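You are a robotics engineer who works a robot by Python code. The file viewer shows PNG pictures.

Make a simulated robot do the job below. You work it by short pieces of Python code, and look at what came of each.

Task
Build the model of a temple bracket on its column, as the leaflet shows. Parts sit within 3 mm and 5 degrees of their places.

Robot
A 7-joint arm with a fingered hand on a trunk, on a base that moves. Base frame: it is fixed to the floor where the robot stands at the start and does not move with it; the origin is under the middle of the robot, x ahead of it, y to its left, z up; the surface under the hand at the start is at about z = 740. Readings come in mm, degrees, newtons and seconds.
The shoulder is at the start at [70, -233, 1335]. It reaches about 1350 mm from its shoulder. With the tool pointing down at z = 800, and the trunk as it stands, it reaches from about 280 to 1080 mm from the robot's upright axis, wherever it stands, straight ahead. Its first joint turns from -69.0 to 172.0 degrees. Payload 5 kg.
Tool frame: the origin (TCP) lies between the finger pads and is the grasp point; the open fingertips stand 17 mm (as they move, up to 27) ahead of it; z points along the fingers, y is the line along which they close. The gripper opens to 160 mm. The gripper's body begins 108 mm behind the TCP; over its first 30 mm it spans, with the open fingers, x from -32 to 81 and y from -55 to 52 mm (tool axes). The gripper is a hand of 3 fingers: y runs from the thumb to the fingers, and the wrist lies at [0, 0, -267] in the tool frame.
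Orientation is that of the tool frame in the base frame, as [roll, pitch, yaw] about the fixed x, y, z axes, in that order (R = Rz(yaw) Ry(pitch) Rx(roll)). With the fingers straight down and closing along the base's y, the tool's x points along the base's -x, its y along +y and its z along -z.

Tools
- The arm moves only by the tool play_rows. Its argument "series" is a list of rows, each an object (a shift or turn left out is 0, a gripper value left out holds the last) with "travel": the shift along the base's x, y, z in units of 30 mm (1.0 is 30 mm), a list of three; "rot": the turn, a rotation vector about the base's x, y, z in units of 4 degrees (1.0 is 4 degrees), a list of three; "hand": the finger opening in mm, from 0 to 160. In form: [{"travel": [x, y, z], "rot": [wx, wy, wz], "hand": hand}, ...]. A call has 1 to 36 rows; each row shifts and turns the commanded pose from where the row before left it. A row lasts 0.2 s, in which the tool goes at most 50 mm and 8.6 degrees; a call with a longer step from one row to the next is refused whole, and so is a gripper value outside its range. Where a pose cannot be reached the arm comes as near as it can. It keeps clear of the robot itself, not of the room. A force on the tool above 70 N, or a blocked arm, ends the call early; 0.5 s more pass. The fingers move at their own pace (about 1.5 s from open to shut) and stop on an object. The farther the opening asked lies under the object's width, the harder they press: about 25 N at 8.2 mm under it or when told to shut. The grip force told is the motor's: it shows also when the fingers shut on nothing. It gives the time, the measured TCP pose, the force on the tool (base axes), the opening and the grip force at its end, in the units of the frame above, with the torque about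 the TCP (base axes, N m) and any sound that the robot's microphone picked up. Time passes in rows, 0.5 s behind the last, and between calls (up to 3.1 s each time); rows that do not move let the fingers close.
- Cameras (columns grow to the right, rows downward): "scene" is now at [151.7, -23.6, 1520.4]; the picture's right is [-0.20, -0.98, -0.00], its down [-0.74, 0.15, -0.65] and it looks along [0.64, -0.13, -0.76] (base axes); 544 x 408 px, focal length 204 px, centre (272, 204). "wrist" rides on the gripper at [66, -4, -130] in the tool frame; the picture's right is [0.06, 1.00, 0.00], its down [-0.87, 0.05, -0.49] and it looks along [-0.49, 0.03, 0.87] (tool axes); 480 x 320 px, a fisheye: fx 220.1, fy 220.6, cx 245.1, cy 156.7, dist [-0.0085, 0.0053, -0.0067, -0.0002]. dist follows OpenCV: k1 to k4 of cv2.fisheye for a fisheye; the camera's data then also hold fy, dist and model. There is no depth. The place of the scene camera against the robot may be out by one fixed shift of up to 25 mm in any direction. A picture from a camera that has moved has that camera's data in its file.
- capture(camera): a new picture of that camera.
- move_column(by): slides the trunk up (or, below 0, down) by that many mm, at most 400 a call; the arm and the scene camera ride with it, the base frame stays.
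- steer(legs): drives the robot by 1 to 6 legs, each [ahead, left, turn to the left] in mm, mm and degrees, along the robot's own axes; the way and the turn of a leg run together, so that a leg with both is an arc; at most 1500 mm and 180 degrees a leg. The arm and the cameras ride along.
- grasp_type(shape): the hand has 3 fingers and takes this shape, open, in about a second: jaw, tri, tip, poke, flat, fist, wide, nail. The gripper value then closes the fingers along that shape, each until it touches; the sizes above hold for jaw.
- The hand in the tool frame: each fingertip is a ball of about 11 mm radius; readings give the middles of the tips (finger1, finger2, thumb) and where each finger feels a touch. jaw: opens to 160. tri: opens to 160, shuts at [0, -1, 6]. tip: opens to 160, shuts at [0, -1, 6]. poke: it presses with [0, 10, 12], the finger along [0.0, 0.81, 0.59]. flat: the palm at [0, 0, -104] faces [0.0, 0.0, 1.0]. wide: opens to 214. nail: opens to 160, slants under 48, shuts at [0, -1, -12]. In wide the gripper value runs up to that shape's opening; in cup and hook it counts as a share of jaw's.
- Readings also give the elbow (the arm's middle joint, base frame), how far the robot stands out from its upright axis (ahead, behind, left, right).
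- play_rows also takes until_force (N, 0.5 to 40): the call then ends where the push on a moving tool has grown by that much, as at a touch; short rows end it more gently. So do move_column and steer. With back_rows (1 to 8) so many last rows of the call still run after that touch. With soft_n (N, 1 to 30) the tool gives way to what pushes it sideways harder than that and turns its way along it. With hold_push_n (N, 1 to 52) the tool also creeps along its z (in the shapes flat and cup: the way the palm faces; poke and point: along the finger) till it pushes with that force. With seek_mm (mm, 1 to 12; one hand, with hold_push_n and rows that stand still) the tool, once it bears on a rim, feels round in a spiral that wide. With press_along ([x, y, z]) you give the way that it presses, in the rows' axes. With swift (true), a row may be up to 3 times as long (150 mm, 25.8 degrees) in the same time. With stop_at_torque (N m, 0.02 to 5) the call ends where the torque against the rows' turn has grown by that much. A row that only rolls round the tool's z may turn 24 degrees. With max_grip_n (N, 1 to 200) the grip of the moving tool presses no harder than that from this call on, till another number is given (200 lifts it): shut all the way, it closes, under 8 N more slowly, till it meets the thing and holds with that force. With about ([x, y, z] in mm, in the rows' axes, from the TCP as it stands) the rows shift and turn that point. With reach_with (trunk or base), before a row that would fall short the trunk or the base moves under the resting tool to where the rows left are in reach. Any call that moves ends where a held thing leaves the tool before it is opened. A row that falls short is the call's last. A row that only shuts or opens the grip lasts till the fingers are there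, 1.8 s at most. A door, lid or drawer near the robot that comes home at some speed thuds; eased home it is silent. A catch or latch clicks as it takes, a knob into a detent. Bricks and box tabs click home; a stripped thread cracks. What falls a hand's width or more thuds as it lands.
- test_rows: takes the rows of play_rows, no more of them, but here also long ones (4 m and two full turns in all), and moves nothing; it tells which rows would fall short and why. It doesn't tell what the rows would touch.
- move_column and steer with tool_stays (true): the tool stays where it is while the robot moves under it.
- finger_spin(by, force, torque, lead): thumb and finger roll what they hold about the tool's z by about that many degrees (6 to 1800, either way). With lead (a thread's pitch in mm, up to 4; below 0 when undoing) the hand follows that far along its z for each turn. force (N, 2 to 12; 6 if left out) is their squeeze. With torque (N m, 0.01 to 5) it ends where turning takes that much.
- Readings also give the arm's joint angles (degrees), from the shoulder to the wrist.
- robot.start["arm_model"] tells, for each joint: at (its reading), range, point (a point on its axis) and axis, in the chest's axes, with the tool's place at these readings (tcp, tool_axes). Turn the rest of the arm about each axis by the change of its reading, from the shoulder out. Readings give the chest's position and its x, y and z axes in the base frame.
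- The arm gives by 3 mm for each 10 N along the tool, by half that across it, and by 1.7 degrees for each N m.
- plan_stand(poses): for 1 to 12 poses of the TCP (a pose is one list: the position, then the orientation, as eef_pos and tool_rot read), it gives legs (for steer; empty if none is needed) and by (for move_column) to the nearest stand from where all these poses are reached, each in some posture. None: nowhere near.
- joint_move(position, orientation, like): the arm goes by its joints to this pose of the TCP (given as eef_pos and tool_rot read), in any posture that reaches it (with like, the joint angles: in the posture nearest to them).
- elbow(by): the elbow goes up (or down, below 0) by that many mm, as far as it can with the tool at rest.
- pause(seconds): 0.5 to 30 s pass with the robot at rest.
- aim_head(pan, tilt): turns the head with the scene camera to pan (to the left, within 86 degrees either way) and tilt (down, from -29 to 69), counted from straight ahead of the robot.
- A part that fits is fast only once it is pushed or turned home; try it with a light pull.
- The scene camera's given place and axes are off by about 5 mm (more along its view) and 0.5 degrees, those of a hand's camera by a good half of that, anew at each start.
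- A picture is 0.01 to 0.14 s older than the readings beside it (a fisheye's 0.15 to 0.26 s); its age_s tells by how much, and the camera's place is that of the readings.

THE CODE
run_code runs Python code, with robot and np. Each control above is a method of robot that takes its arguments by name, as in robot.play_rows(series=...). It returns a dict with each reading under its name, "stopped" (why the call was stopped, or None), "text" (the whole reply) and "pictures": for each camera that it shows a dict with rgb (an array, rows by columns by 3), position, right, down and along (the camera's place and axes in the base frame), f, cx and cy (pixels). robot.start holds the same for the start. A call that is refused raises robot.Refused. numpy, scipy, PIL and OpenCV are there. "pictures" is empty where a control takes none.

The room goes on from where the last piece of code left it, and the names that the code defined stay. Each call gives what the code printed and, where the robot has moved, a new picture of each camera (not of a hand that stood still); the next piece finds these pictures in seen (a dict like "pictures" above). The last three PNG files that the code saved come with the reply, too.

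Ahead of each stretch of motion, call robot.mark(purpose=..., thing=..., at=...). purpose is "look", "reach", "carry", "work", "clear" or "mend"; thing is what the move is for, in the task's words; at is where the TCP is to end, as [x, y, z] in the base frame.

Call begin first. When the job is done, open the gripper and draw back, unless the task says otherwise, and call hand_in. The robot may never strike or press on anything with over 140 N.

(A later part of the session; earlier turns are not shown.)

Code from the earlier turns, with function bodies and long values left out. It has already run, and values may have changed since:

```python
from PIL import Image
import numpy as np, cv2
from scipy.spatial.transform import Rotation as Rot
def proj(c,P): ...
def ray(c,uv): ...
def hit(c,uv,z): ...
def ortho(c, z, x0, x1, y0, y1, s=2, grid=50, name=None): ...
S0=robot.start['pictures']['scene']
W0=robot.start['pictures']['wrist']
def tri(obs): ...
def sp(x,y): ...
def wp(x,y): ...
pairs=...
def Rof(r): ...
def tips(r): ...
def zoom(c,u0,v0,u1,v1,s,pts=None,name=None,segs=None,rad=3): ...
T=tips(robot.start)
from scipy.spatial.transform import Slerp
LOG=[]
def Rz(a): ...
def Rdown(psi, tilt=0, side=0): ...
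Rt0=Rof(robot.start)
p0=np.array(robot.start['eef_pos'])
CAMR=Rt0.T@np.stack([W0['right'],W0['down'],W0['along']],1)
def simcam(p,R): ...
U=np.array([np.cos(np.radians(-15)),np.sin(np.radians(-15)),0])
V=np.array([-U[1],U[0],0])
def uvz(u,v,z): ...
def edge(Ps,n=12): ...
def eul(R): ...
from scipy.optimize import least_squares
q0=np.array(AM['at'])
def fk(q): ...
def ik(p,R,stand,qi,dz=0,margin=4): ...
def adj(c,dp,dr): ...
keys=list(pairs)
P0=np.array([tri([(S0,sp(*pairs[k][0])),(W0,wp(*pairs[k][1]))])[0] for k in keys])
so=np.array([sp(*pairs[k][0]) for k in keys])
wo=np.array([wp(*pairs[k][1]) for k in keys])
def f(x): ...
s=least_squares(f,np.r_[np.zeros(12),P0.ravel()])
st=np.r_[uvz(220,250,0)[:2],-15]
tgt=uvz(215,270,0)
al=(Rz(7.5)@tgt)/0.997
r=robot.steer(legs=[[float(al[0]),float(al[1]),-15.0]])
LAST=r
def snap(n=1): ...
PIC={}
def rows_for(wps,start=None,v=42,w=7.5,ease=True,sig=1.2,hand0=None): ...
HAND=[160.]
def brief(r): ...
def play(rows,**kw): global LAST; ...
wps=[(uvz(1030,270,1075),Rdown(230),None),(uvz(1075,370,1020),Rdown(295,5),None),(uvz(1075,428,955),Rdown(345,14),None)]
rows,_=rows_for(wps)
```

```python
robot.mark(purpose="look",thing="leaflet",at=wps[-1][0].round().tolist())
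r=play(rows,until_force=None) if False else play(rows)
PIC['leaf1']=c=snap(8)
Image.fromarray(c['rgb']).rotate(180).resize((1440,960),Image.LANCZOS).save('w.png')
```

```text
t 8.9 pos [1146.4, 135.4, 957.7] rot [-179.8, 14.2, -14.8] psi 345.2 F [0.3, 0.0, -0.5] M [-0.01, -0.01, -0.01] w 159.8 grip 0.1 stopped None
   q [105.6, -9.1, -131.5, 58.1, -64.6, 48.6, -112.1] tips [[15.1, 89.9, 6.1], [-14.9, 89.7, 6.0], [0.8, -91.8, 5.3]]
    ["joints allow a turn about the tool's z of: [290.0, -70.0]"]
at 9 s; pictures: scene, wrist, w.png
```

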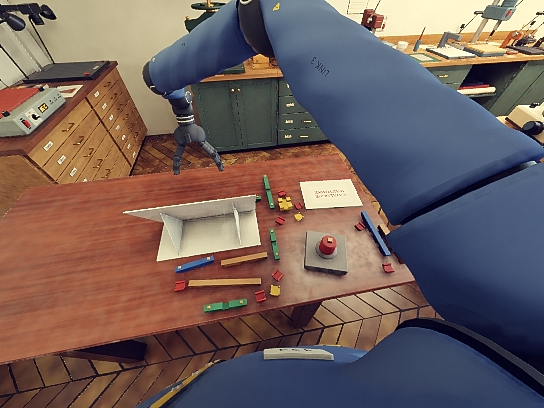

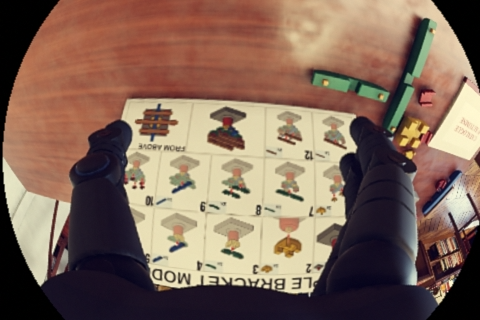

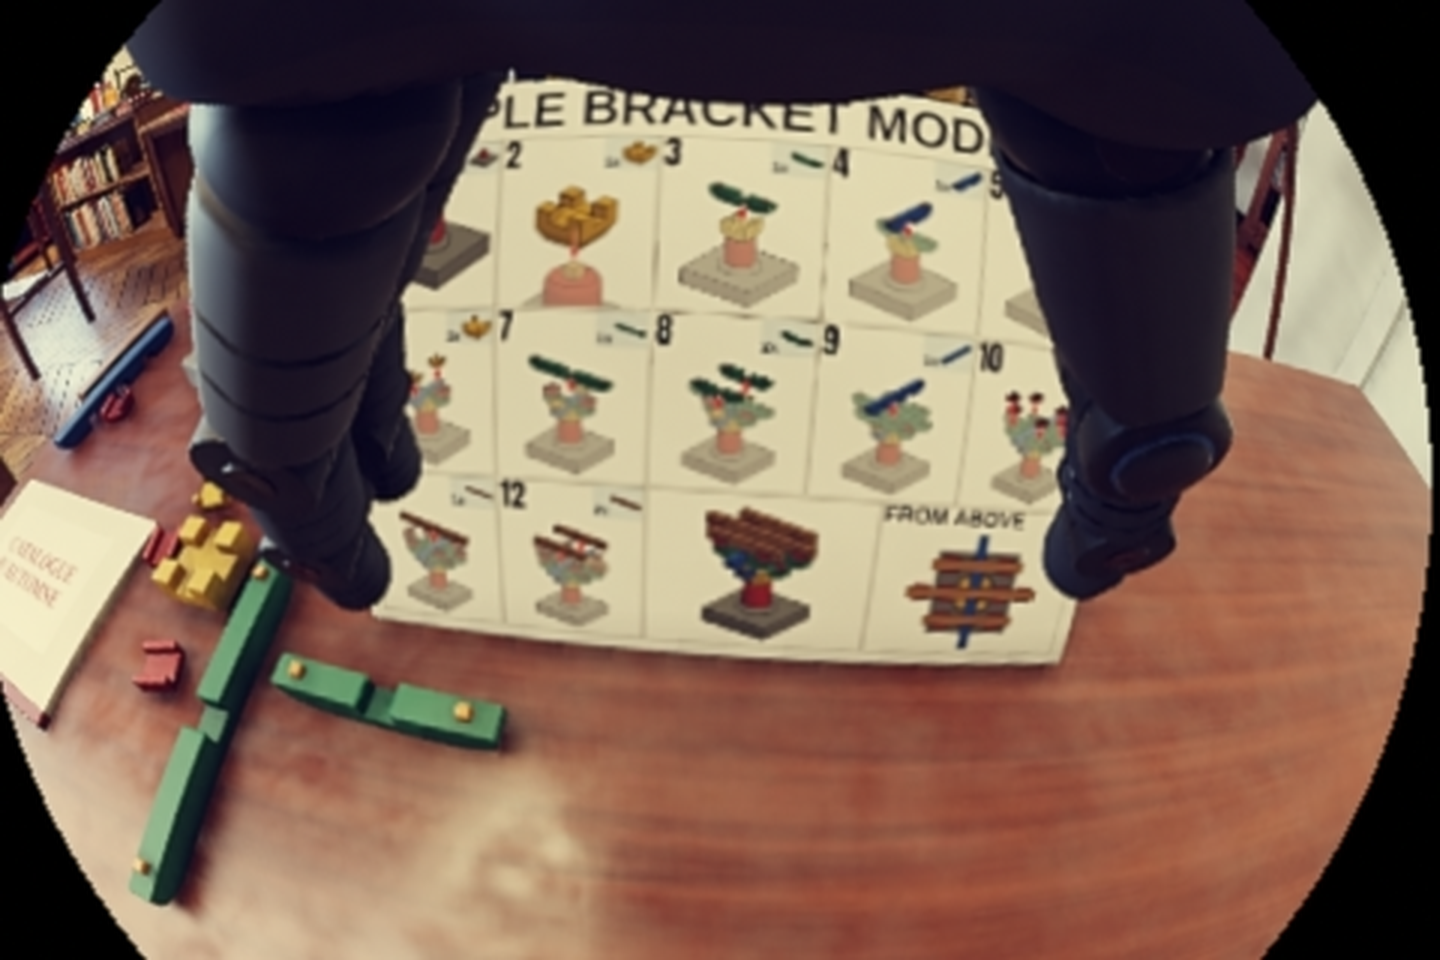

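```python
B0=uvz(986,216,740); BU=uvz(839,216,1001)-B0; BL=np.linalg.norm(BU); BU/=BL; BN=np.cross(V,BU); print(BL,BN)
def rect(c,a0=-10,a1=430,b0=-10,b1=310,s=3.5,name=None):
    a=a0+(np.arange(int((a1-a0)*s))+.5)/s; b=b1-(np.arange(int((b1-b0)*s))+.5)/s
    Bb,A=np.meshgrid(b,a,indexing='ij')
    uv=proj(c,B0+A[...,None]*V+Bb[...,None]*BU).astype(np.float32)
    im=cv2.remap(c['rgb'],uv[...,0],uv[...,1],cv2.INTER_LANCZOS4)
    g=cv2.GaussianBlur(im,(0,0),s*1.2); im=cv2.addWeighted(im,1.8,g,-.8,0)
    if name: Image.fromarray(im).save(name)
    return im
rect(PIC['leaf1'],name='w.png'); rect(PIC['stand'],name='s.png');
```

```text
299.5496619927988 [ 0.84161885 -0.22551109  0.49073666]
at 9 s; pictures: w.png, s.png
```

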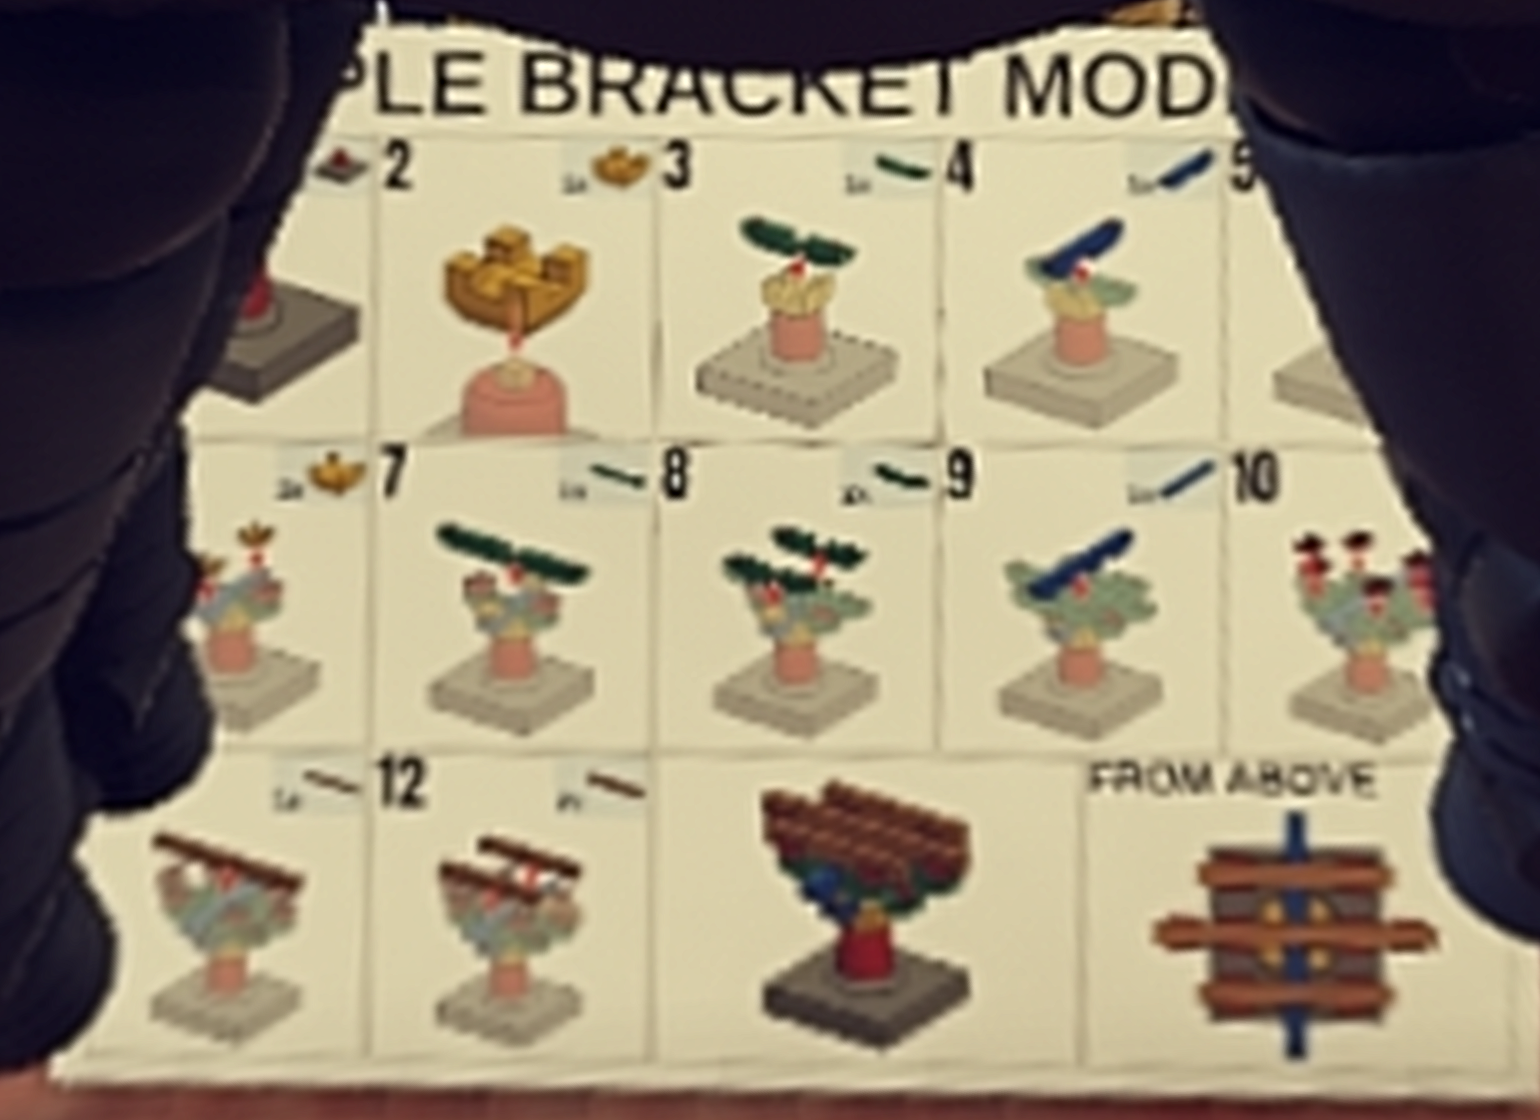

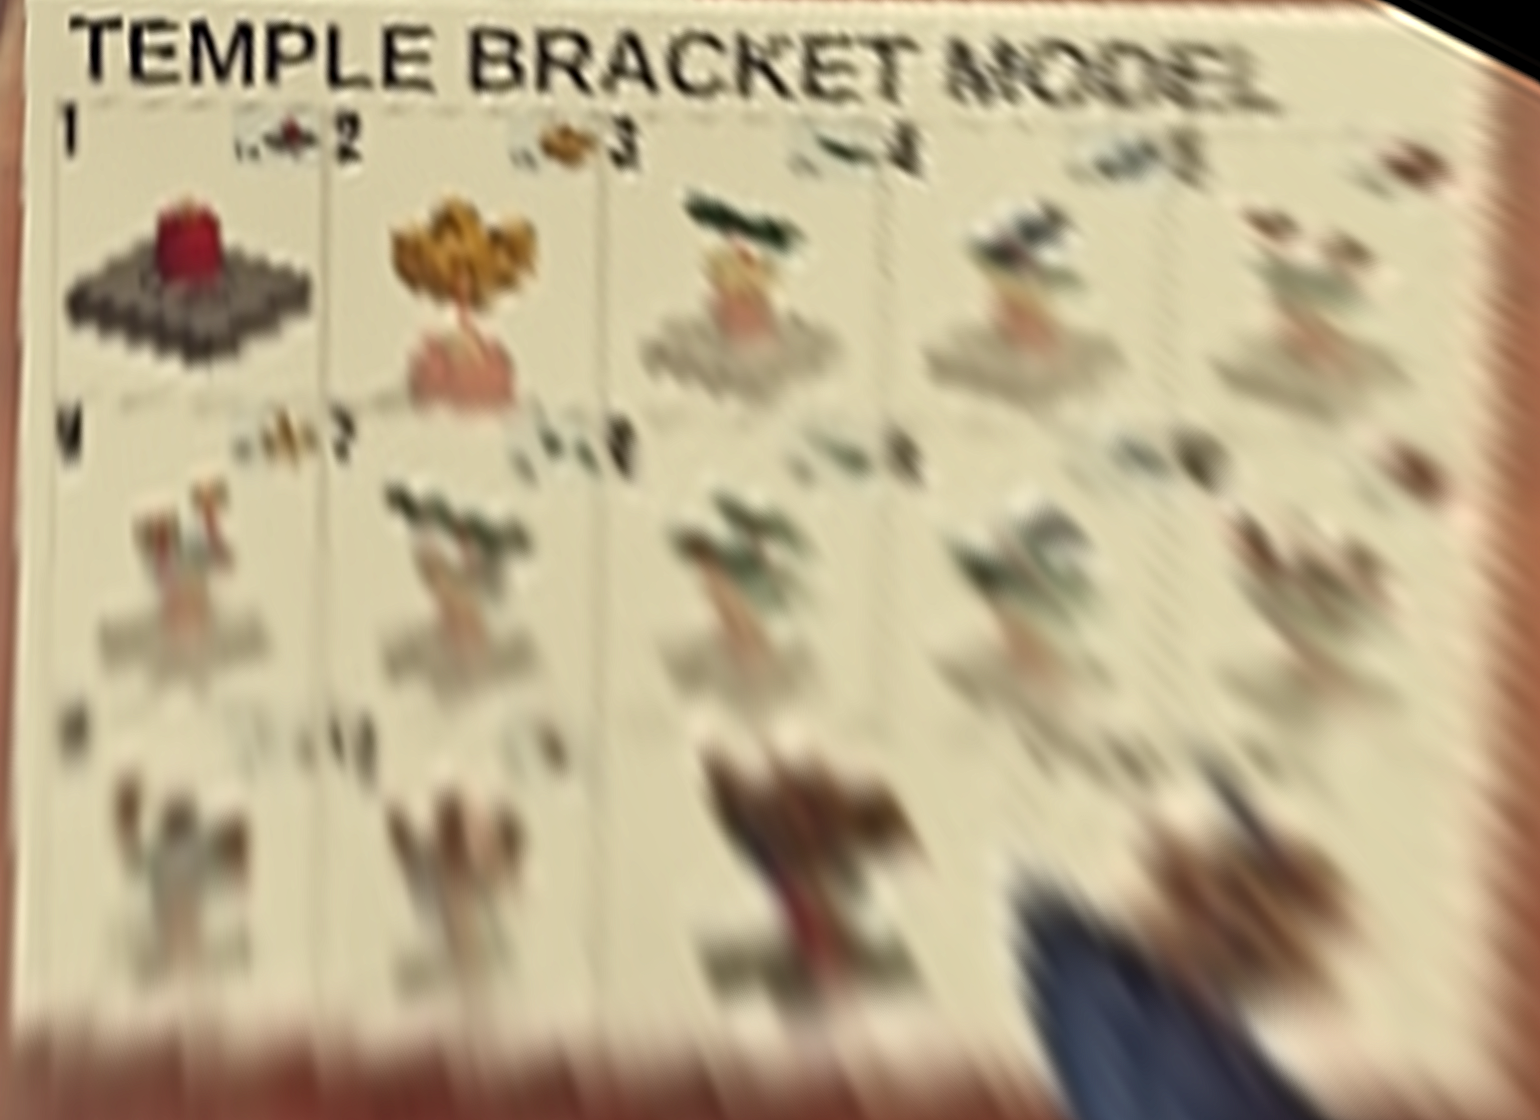

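```python
wps=[(uvz(970,300,895),Rdown(345,14),None)]
rows,_=rows_for(wps,v=36); print(len(rows),robot.test_rows(series=rows)['text'])
robot.mark(purpose="look",thing="leaflet",at=wps[-1][0].round().tolist())
r=play(rows)
PIC['leaf2']=c=snap(8)
rect(c,-10,230,-10,280,s=5,name='w.png');
```

```text
7 every row is in reach
fingertips at the last pose, as now bent (base frame): [[1005.0, -52.0, 886.0], [977.0, -44.0, 893.0], [1039.0, 128.0, 890.0]]
t 10.8 pos [1016.4, 39.1, 895.4] rot [-179.8, 14.0, -15.0] psi 345.0 F [0.7, 0.1, 0.2] M [0.0, 0.04, -0.01] w 159.8 grip 0.1 stopped None
   q [104.7, 9.1, -125.5, 86.6, -61.0, 29.7, -103.2] tips [[15.1, 89.9, 6.1], [-14.9, 89.7, 6.0], [0.8, -91.8, 5.3]]
    ["joints allow a turn about the tool's z of: [280.0, -80.0]"]
at 11 s; pictures: scene, wrist, w.png
```

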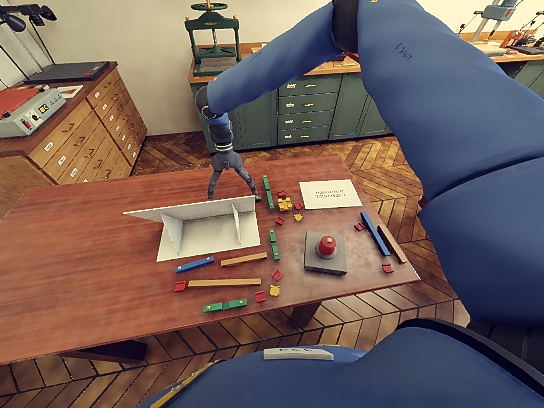

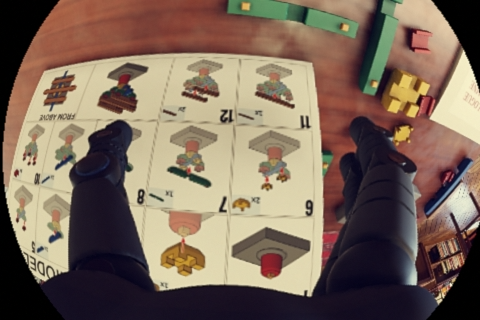

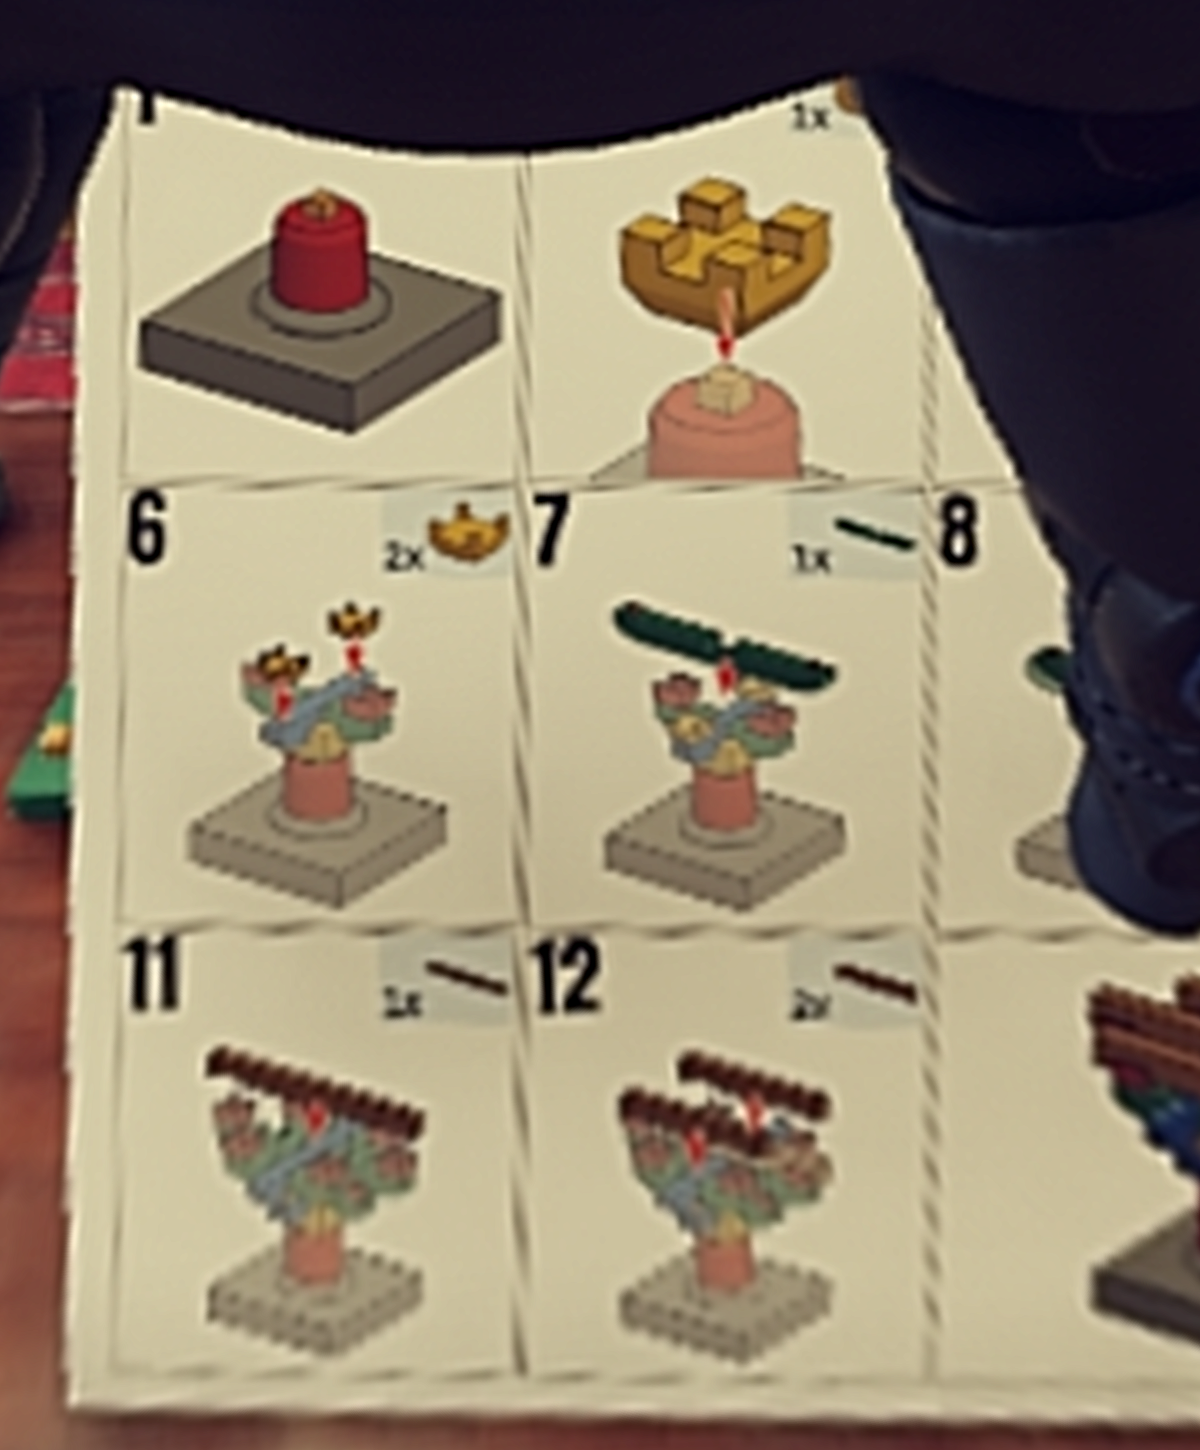

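```python
zoom(PIC['leaf2'],330,0,480,160,8,name='w.png')
zoom(PIC['stand'],120,40,300,200,8,name='s.png')
zoom(PIC['leaf1'],300,10,480,180,8,name='t.png');
```

```text
at 11 s; pictures: w.png, s.png, t.png
```

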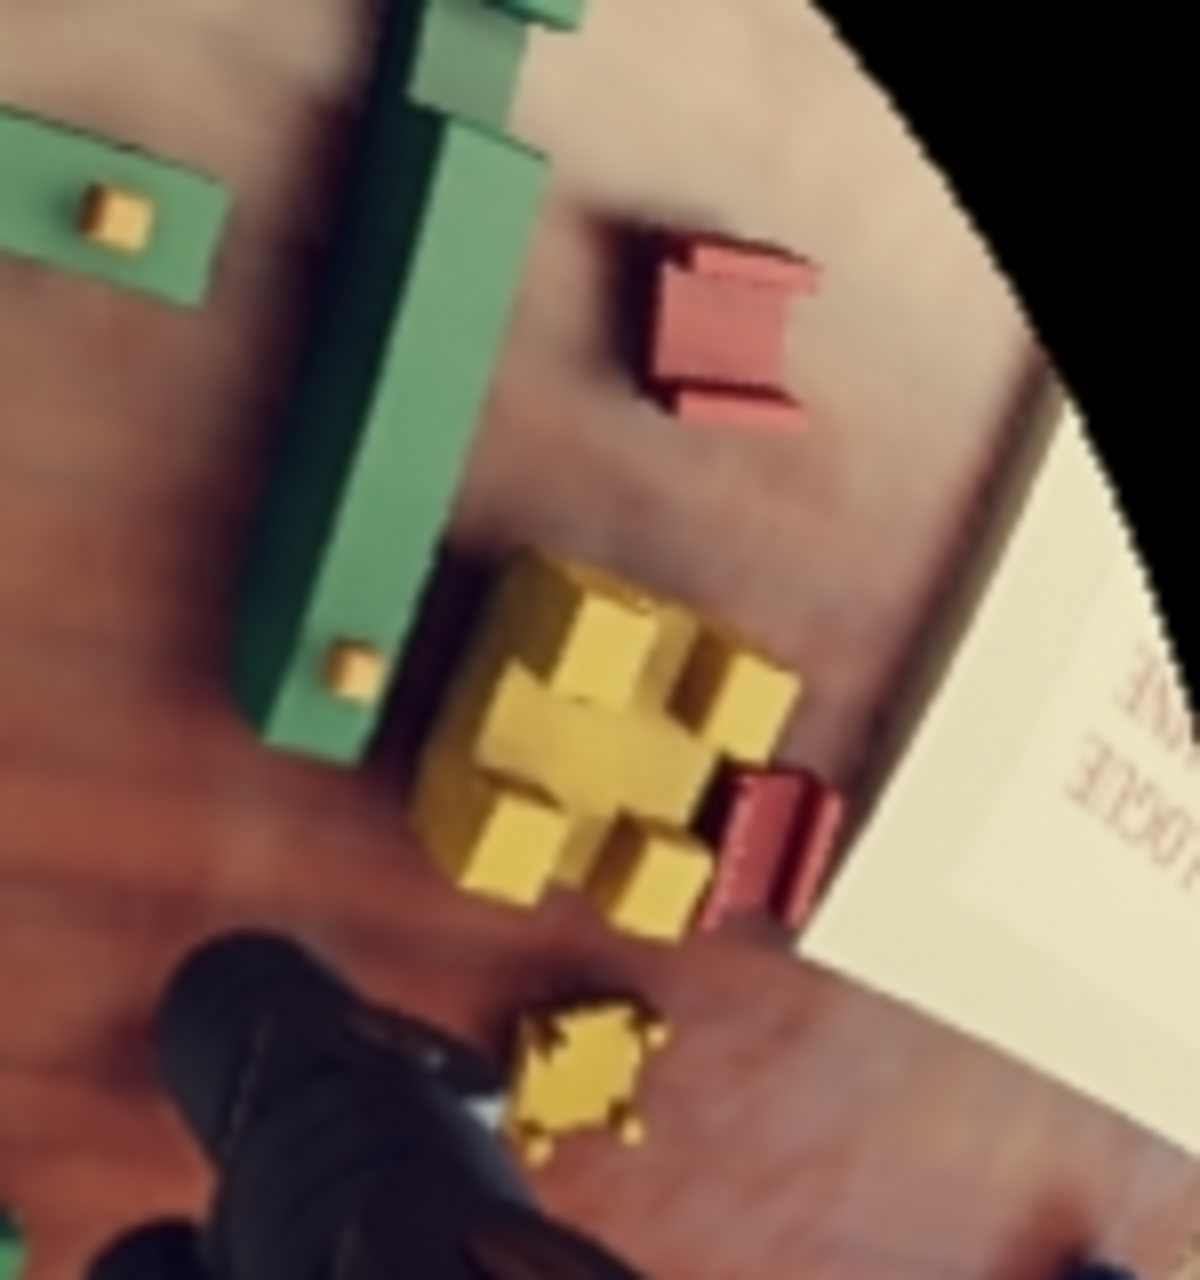

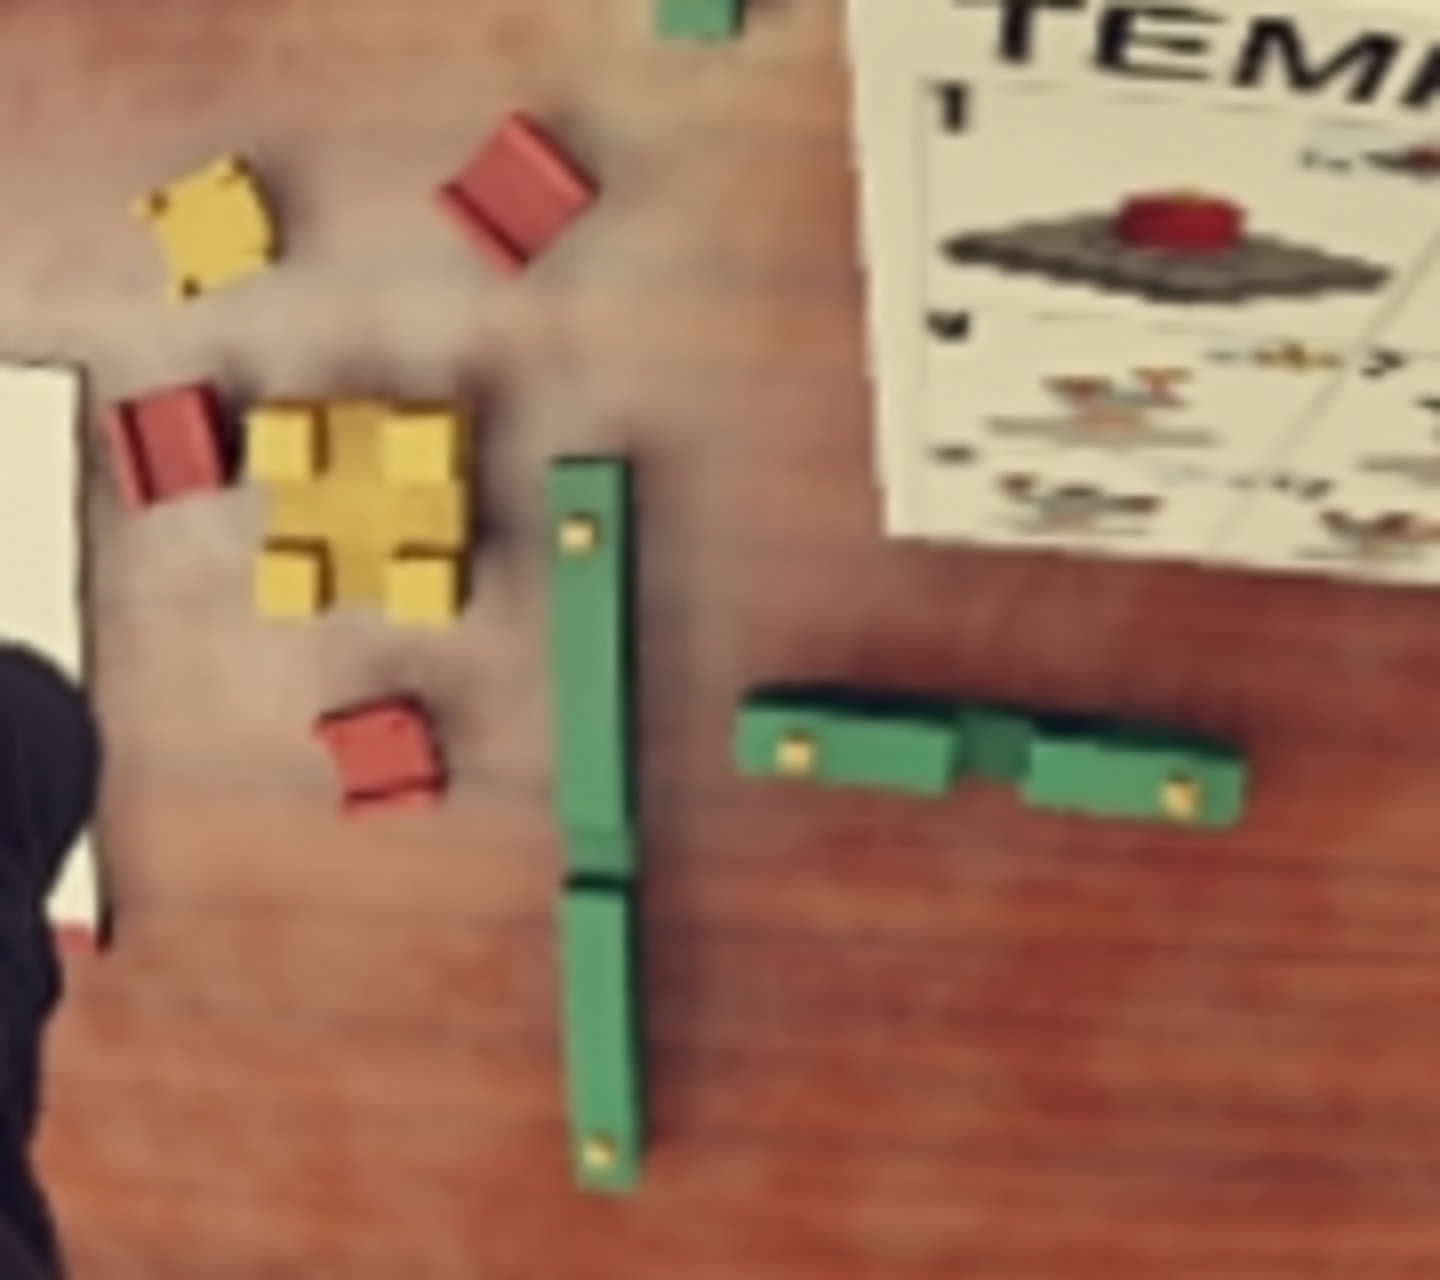

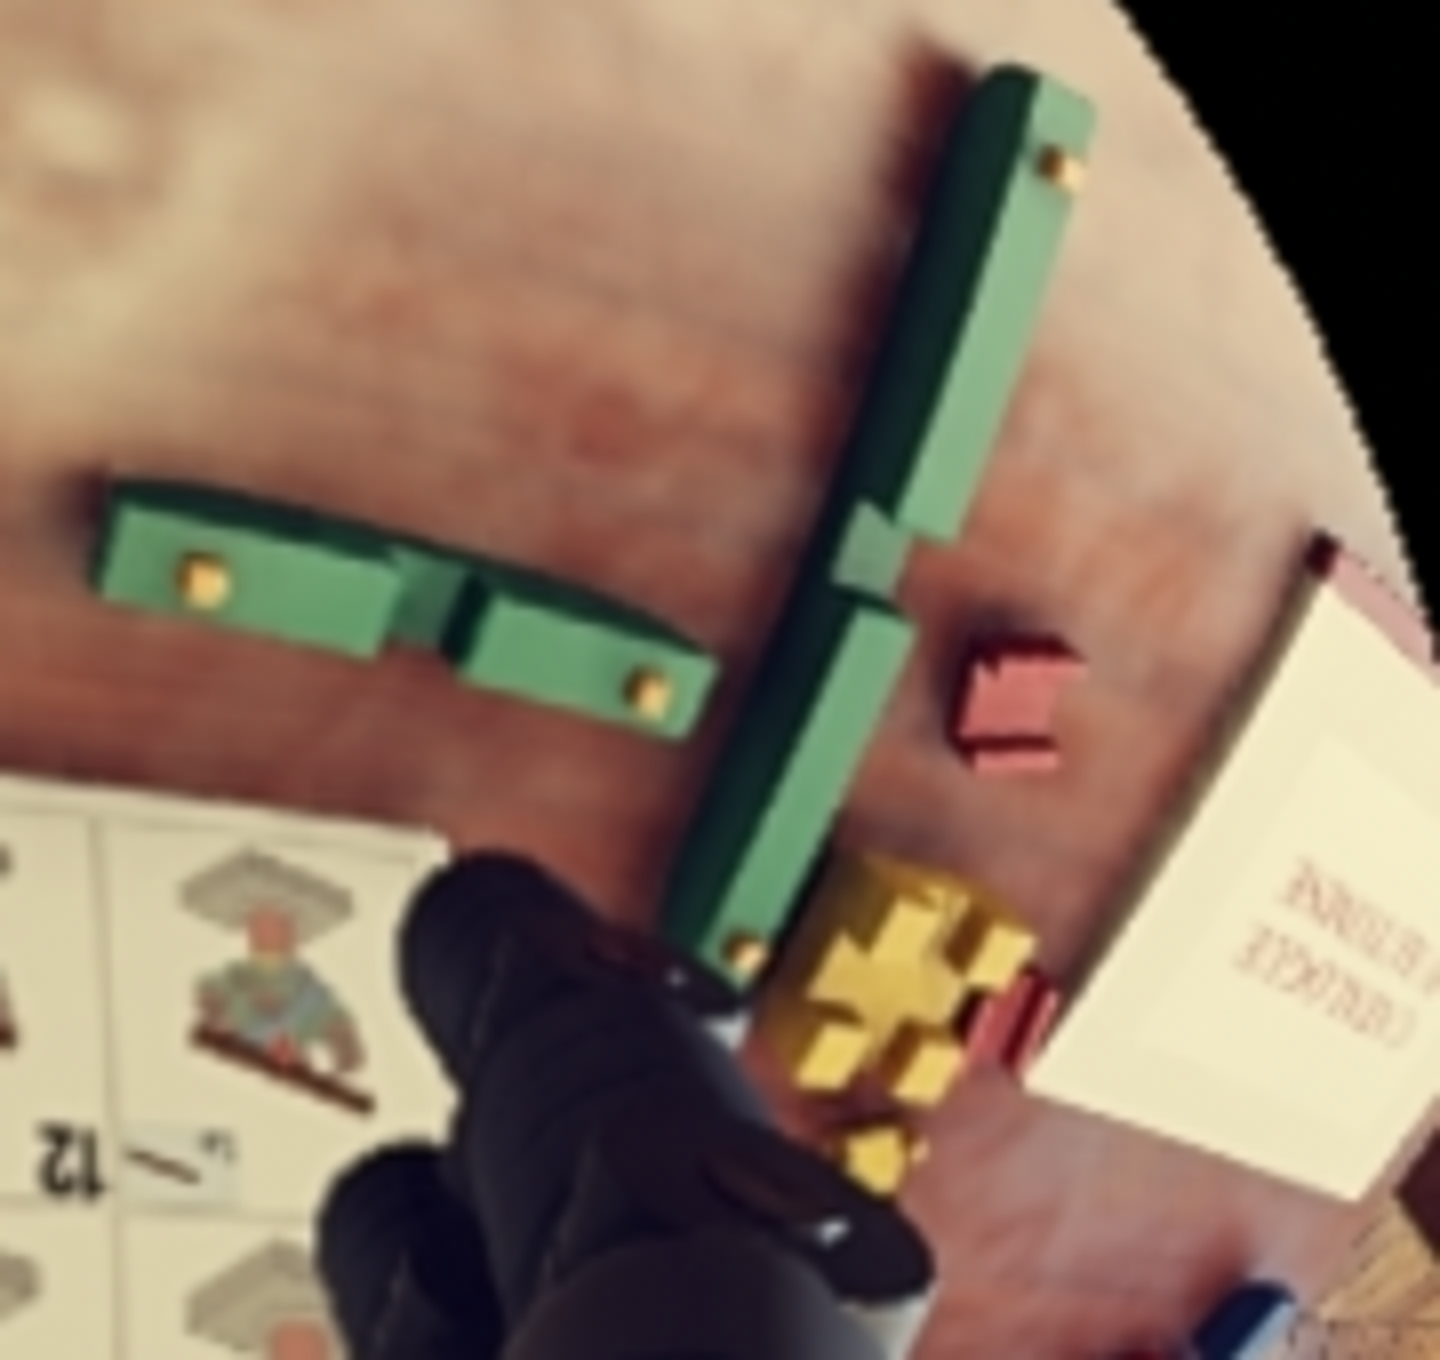

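```python
def camM(c): return np.stack([c['right'],c['down'],c['along']],1)
for k,c in PIC.items():
    print(k,(c['R'].T@(c['position']-c['p'])).round(2),np.degrees(Rot.from_matrix(c['R'].T@camM(c)@CAMR.T).as_rotvec()).round(2))
print(robot.capture(camera='wrist').keys())
def zp(u0,v0,s): return lambda x,y:np.array([u0+x/s-.5,v0+y/s-.5])
a=zp(330,0,8); b=zp(120,40,8); d=zp(300,10,8)
OBS={'G3r':{'leaf2':a(124,220),'stand':b(795,753),'leaf1':d(652,697)},
'G3l':{'stand':b(1180,797),'leaf1':d(207,585)},
'LGn':{'leaf2':a(357,671),'stand':b(577,535),'leaf1':d(748,957)},
'LGf':{'stand':b(597,1155),'leaf1':d(1068,173)},
'eA':{'leaf2':a(607,650),'stand':b(420,590),'leaf1':d(903,930)},
'eB':{'leaf2':a(750,706),'stand':b(288,585),'leaf1':d(1005,953)},
'eC':{'leaf2':a(512,852),'stand':b(418,447),'leaf1':d(832,1057)},
'eD':{'leaf2':a(660,888),'stand':b(280,443),'leaf1':d(928,1072)},
'cat':{'leaf2':a(800,952),'stand':b(80,368),'leaf1':d(1027,1085)},
'G3c1':{'leaf2':a(228,186),'stand':b(737,770),'leaf1':d(718,665)},
'G3c2':{'leaf2':a(200,307),'stand':b(738,705),'leaf1':d(682,742)},
'G3c3':{'stand':b(1236,826),'leaf1':d(124,503)},
'G3c4':{'stand':b(1245,765),'leaf1':d(102,596)},
'LGc1':{'leaf2':a(266,742),'stand':b(617,462)},
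'LGc2':{'leaf2':a(358,766),'stand':b(549,464)},
'LGc3':{'stand':b(635,1192),'leaf1':d(1040,75)},
'LGc4':{'stand':b(578,1188),'leaf1':d(1097,108)},
'yB':{'leaf2':a(657,1032),'stand':b(178,295)},
'yD':{'leaf2':a(632,1132),'stand':b(143,208)},
'yC':{'leaf2':a(537,1151),'stand':b(230,168)},
'brd':{'stand':b(888,535),'leaf1':d(446,836)},
}
CAL=np.zeros(6)
def cal(c,x=None):
    x=CAL if x is None else x
    M=camM(c); M2=M@Rot.from_rotvec(np.radians(x[3:6])).as_matrix()
    o=dict(c); o.update(position=c['position']+M@x[:3],right=M2[:,0],down=M2[:,1],along=M2[:,2]); return o
ks=list(OBS); P0=np.array([tri([(PIC[n],uv) for n,uv in OBS[k].items()])[0] for k in ks])
def f(x):
    cs={n:cal(c,x[:6]) for n,c in PIC.items()}; P=x[6:].reshape(-1,3); r=[x[:3]/3,x[3:6]/.3]
    for k,p in zip(ks,P):
        for n,uv in OBS[k].items(): r.append((proj(cs[n],p)-uv)/.4)
    return np.concatenate(r)
s=least_squares(f,np.r_[np.zeros(6),P0.ravel()]); print(s.x[:6].round(2),s.cost,np.sqrt(np.diag(np.linalg.inv(s.jac.T@s.jac)))[:6].round(2))
for k,p in zip(ks,s.x[6:].reshape(-1,3)): print(k,p.round(1))
CAL=s.x[:6].copy()
zoom(cal(PIC['leaf2']),60,80,440,220,4,proj(cal(PIC['leaf2']),tips(LAST)),'w.png',rad=55);
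```

```text
start [  66.2    -6.83 -130.29] [-0.  0.  0.]
stand [  65.47   -6.06 -129.88] [ 0.24 -0.11  0.04]
leaf1 [  68.65   -3.56 -129.28] [ 0.21 -0.08  0.2 ]
leaf2 [  66.69   -3.62 -129.57] [ 0.13  0.1  -0.01]
dict_keys(['stopped', 'text', 'taken', 'pictures'])
[ 4.17  3.41  2.28 -0.04  0.39 -0.64] 15.195521263190363 [0.67 1.89 2.48 0.13 0.09 0.15]
G3r [1057.   -81.5  768.8]
G3l [1089.5   21.7  768.8]
LGn [ 983.7 -124.4  768.8]
LGf [1180.1 -177.7  769. ]
eA [ 988.3 -172.5  771.7]
eB [ 977.7 -210.3  772.2]
eC [ 949.3 -160.4  772. ]
eD [ 938.5 -199.4  771. ]
cat [ 903.2 -268.8  748.2]
G3c1 [1061.2 -100.2  764. ]
G3c2 [1042.4  -95.2  763.6]
G3c3 [1104.9   36.2  761.9]
G3c4 [1086.    41.2  762.4]
LGc1 [ 968.2 -111.7  762. ]
LGc2 [ 964.  -129.1  764.5]
LGc3 [1199.7 -171.4  764.4]
LGc4 [1195.2 -190.2  764.3]
yB [ 891.  -224.6  755.5]
yD [ 863.8 -227.   756.2]
yC [ 861.7 -199.3  755.9]
brd [1007.8  -46.5  743.3]
at 11 s; pictures: w.png
```

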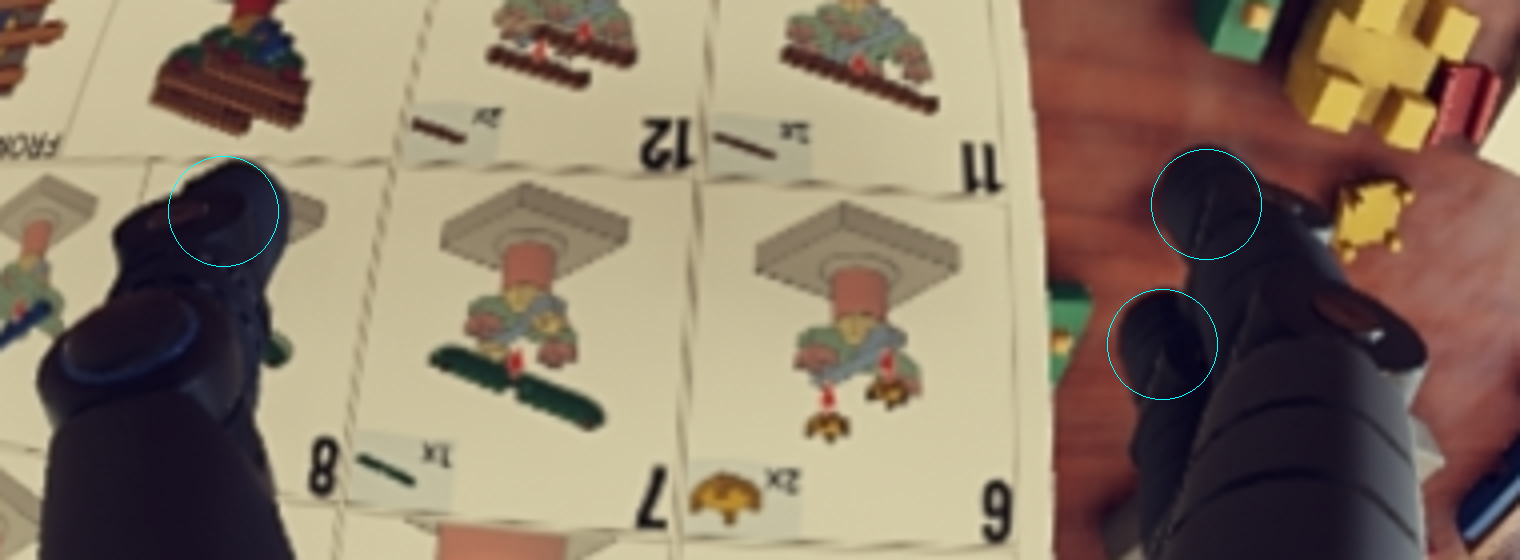

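```python
cc=robot.capture(camera='wrist'); print(cc['text'],cc['taken'])
for c in [LAST['pictures'].get('wrist'),cc['pictures']['wrist'],PIC['leaf2'],seen['wrist']]:
    if c: print(c['position'],c['along'],c['age_s'])
print(LAST['text'])
for k,c in PIC.items():
    rd=c.get('reading',robot.start)
    p,R,_=fk(np.array(rd['joint angles'])); A=np.array(rd['chest axes'])
    print(k,c['p'],(A@p+rd['chest position']-c['p']).round(1),(A.T@p+rd['chest position']-c['p']).round(1),(c['position']-c['R']@np.array([66,-4,-130])-c['p']).round(1))
print(robot.test_rows(series=[{'travel':[0,0,0]}])['text'],tips(LAST))
```

```text
taken 
[1110.    17.3 1005. ] [-0.6693  0.1499 -0.7277] 0.215
[1110.    17.3 1005. ] [-0.6693  0.1499 -0.7277] 0.215
[1110.    17.3 1005. ] [-0.6693  0.1499 -0.7277] 0.215
time: 10.8
eef_pos: [1016.4, 39.1, 895.4]
tool_rot: [-179.8, 14.0, -15.0]
wrist_force: [0.7, 0.1, 0.2]
moment: [0.0, 0.04, -0.01]
width: 159.8
finger_force: 0.1
shape: jaw
fingertips: [[15.1, 89.9, 6.1], [-14.9, 89.7, 6.0], [0.8, -91.8, 5.3]]
joint angles: [104.7, 9.1, -125.5, 86.6, -61.0, 29.7, -103.2]
elbow: [803.4, -232.0, 1455.9]
joints allow a turn about the tool's z of: [280.0, -80.0]
trunk travel left (down, up): [-725.0, 215.0]
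robot x, y, heading: [277.0, 206.3, -14.5]
stands out: [881.0, 280.0, 280.0, 388.0]
chest position: [282.4, 202.0, 1335.3]
chest axes: [[0.968, -0.2511, -0.0054], [0.2511, 0.968, 0.0021], [0.0047, -0.0034, 1.0]]
head pan, tilt: [-11.5, 49.1]
start [ 693.1  -38.1 1087.2] [-2.6  1.  10.3] [-4.9  2.3  3.7] [-0.2 -2.8  0.3]
stand [ 937.6   -4.2 1085.2] [ 15.6 345.   12.4] [-3.   3.8  5.8] [-0.  -2.1 -0.1]
leaf1 [1146.4  135.4  957.7] [-75.4 428.9  11.7] [-3.   2.9  2.8] [ 2.2 -1.  -1.4]
leaf2 [1016.4   39.1  895.4] [-14.5 377.5  11.6] [-4.5  4.1  4.2] [ 0.4 -0.5 -0.6]
every row is in reach
fingertips at the last pose, as now bent (base frame): [[1005.0, -52.0, 886.0], [977.0, -44.0, 893.0], [1039.0, 128.0, 890.0]] [[1005.79128812  -51.10612171  885.52372343]
 [ 977.74948109  -43.38564956  892.87908667]
 [1039.75041014  127.90020389  890.37484977]]
at 11 s; pictures: scene, wrist
```

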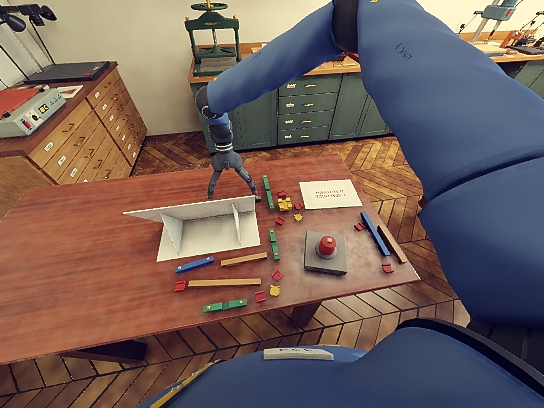

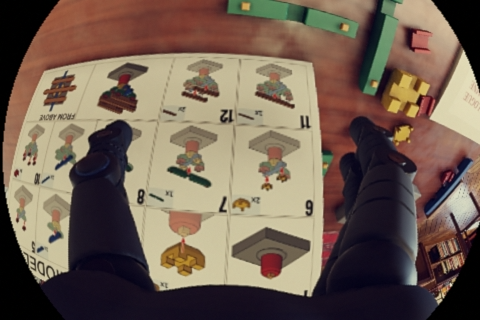

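```python
def cmd_pos():
    # commanded TCP, found with test_rows (moves nothing)
    import re,json
    acc=[]
    for k in range(5):
        o=(k-2)/5.
        t=robot.test_rows(series=[{'travel':[o/30]*3}])['text']
        T=np.array(json.loads(t[t.index('[['):t.index(']]')+2]))
        acc.append(T.mean(0)-o)
    return np.mean(acc,0)-CMD['R']@np.mean(LAST['fingertips'],0)
CMD={'R':Rof(LAST)}; CMD['p']=cmd_pos(); print(CMD)
def go(wps,test=False,v=42,w=7.5,ease=True,**kw):
    rows,_=rows_for(wps,start=(CMD['p'],CMD['R']),v=v,w=w,ease=ease)
    t=robot.test_rows(series=rows[:36])['text']
    if test or 'every row is in reach' not in t:
        print(len(rows),t); return None
    assert len(rows)<=36,len(rows)
    r=play(rows,**kw)
    if r['stopped'] is None:
        CMD['p']=np.array(wps[-1][0],float)
        for w_ in wps:
            if w_[1] is not None: CMD['R']=w_[1]
    else:
        CMD['R']=Rof(r) if any(w_[1] is not None for w_ in wps) else CMD['R']
        CMD['p']=cmd_pos(); print('   cmd now',CMD['p'].round(1))
    return r
def shot(name,n=6):
    c=snap(n); c['cmd']=(CMD['p'].copy(),CMD['R'].copy()); PIC[name]=c
    pc=c['position']-c['R']@np.array([66,-4,-130.])
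    print(name,'read-cmd',(c['p']-CMD['p']).round(1),'cam-cmd(tool)',(CMD['R'].T@(c['position']-CMD['p'])).round(1),'rot read-cmd',np.degrees(Rot.from_matrix(CMD['R'].T@c['R']).as_rotvec()).round(2),'cam',np.degrees(Rot.from_matrix(CMD['R'].T@camM(c)@CAMR.T).as_rotvec()).round(2))
    return c
robot.mark(purpose="reach",thing="yellow cap block",at=[963,-186,825])
r=go([((985,-110,880),Rdown(290,4),120),((963.4,-185.6,825),Rdown(253.7),76)],v=36)
c=shot('cap0')
Image.fromarray(c['rgb']).resize((1440,960),Image.LANCZOS).save('w.png')
```

```text
{'R': array([[ 0.9372337 , -0.25963316, -0.23277374],
       [-0.25113101, -0.96570138,  0.06598532],
       [-0.2419219 , -0.00338696, -0.97028981]]), 'p': array([1015.70294022,   38.69718913,  895.54078004])}
t 14.3 pos [962.3, -186.4, 825.1] rot [179.7, -0.2, -106.6] psi 253.4 F [0.1, -0.1, -0.2] M [0.01, -0.02, -0.01] w 74.6 grip 0.1 stopped None
   q [97.1, 34.3, -120.1, 99.2, -63.7, 1.6, -24.2] tips [[15.4, 47.7, 6.0], [-15.3, 47.8, 5.7], [-0.4, -49.8, 4.3]]
    ["joints allow a turn about the tool's z of: [200.0, -150.0]"]
cap0 read-cmd [-1.1 -0.8  0.1] cam-cmd(tool) [  69.3   -6.1 -130.3] rot read-cmd [-0.3  0.2  0.3] cam [-0.08  0.09  0.19]
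at 14 s; pictures: scene, wrist, w.png
```

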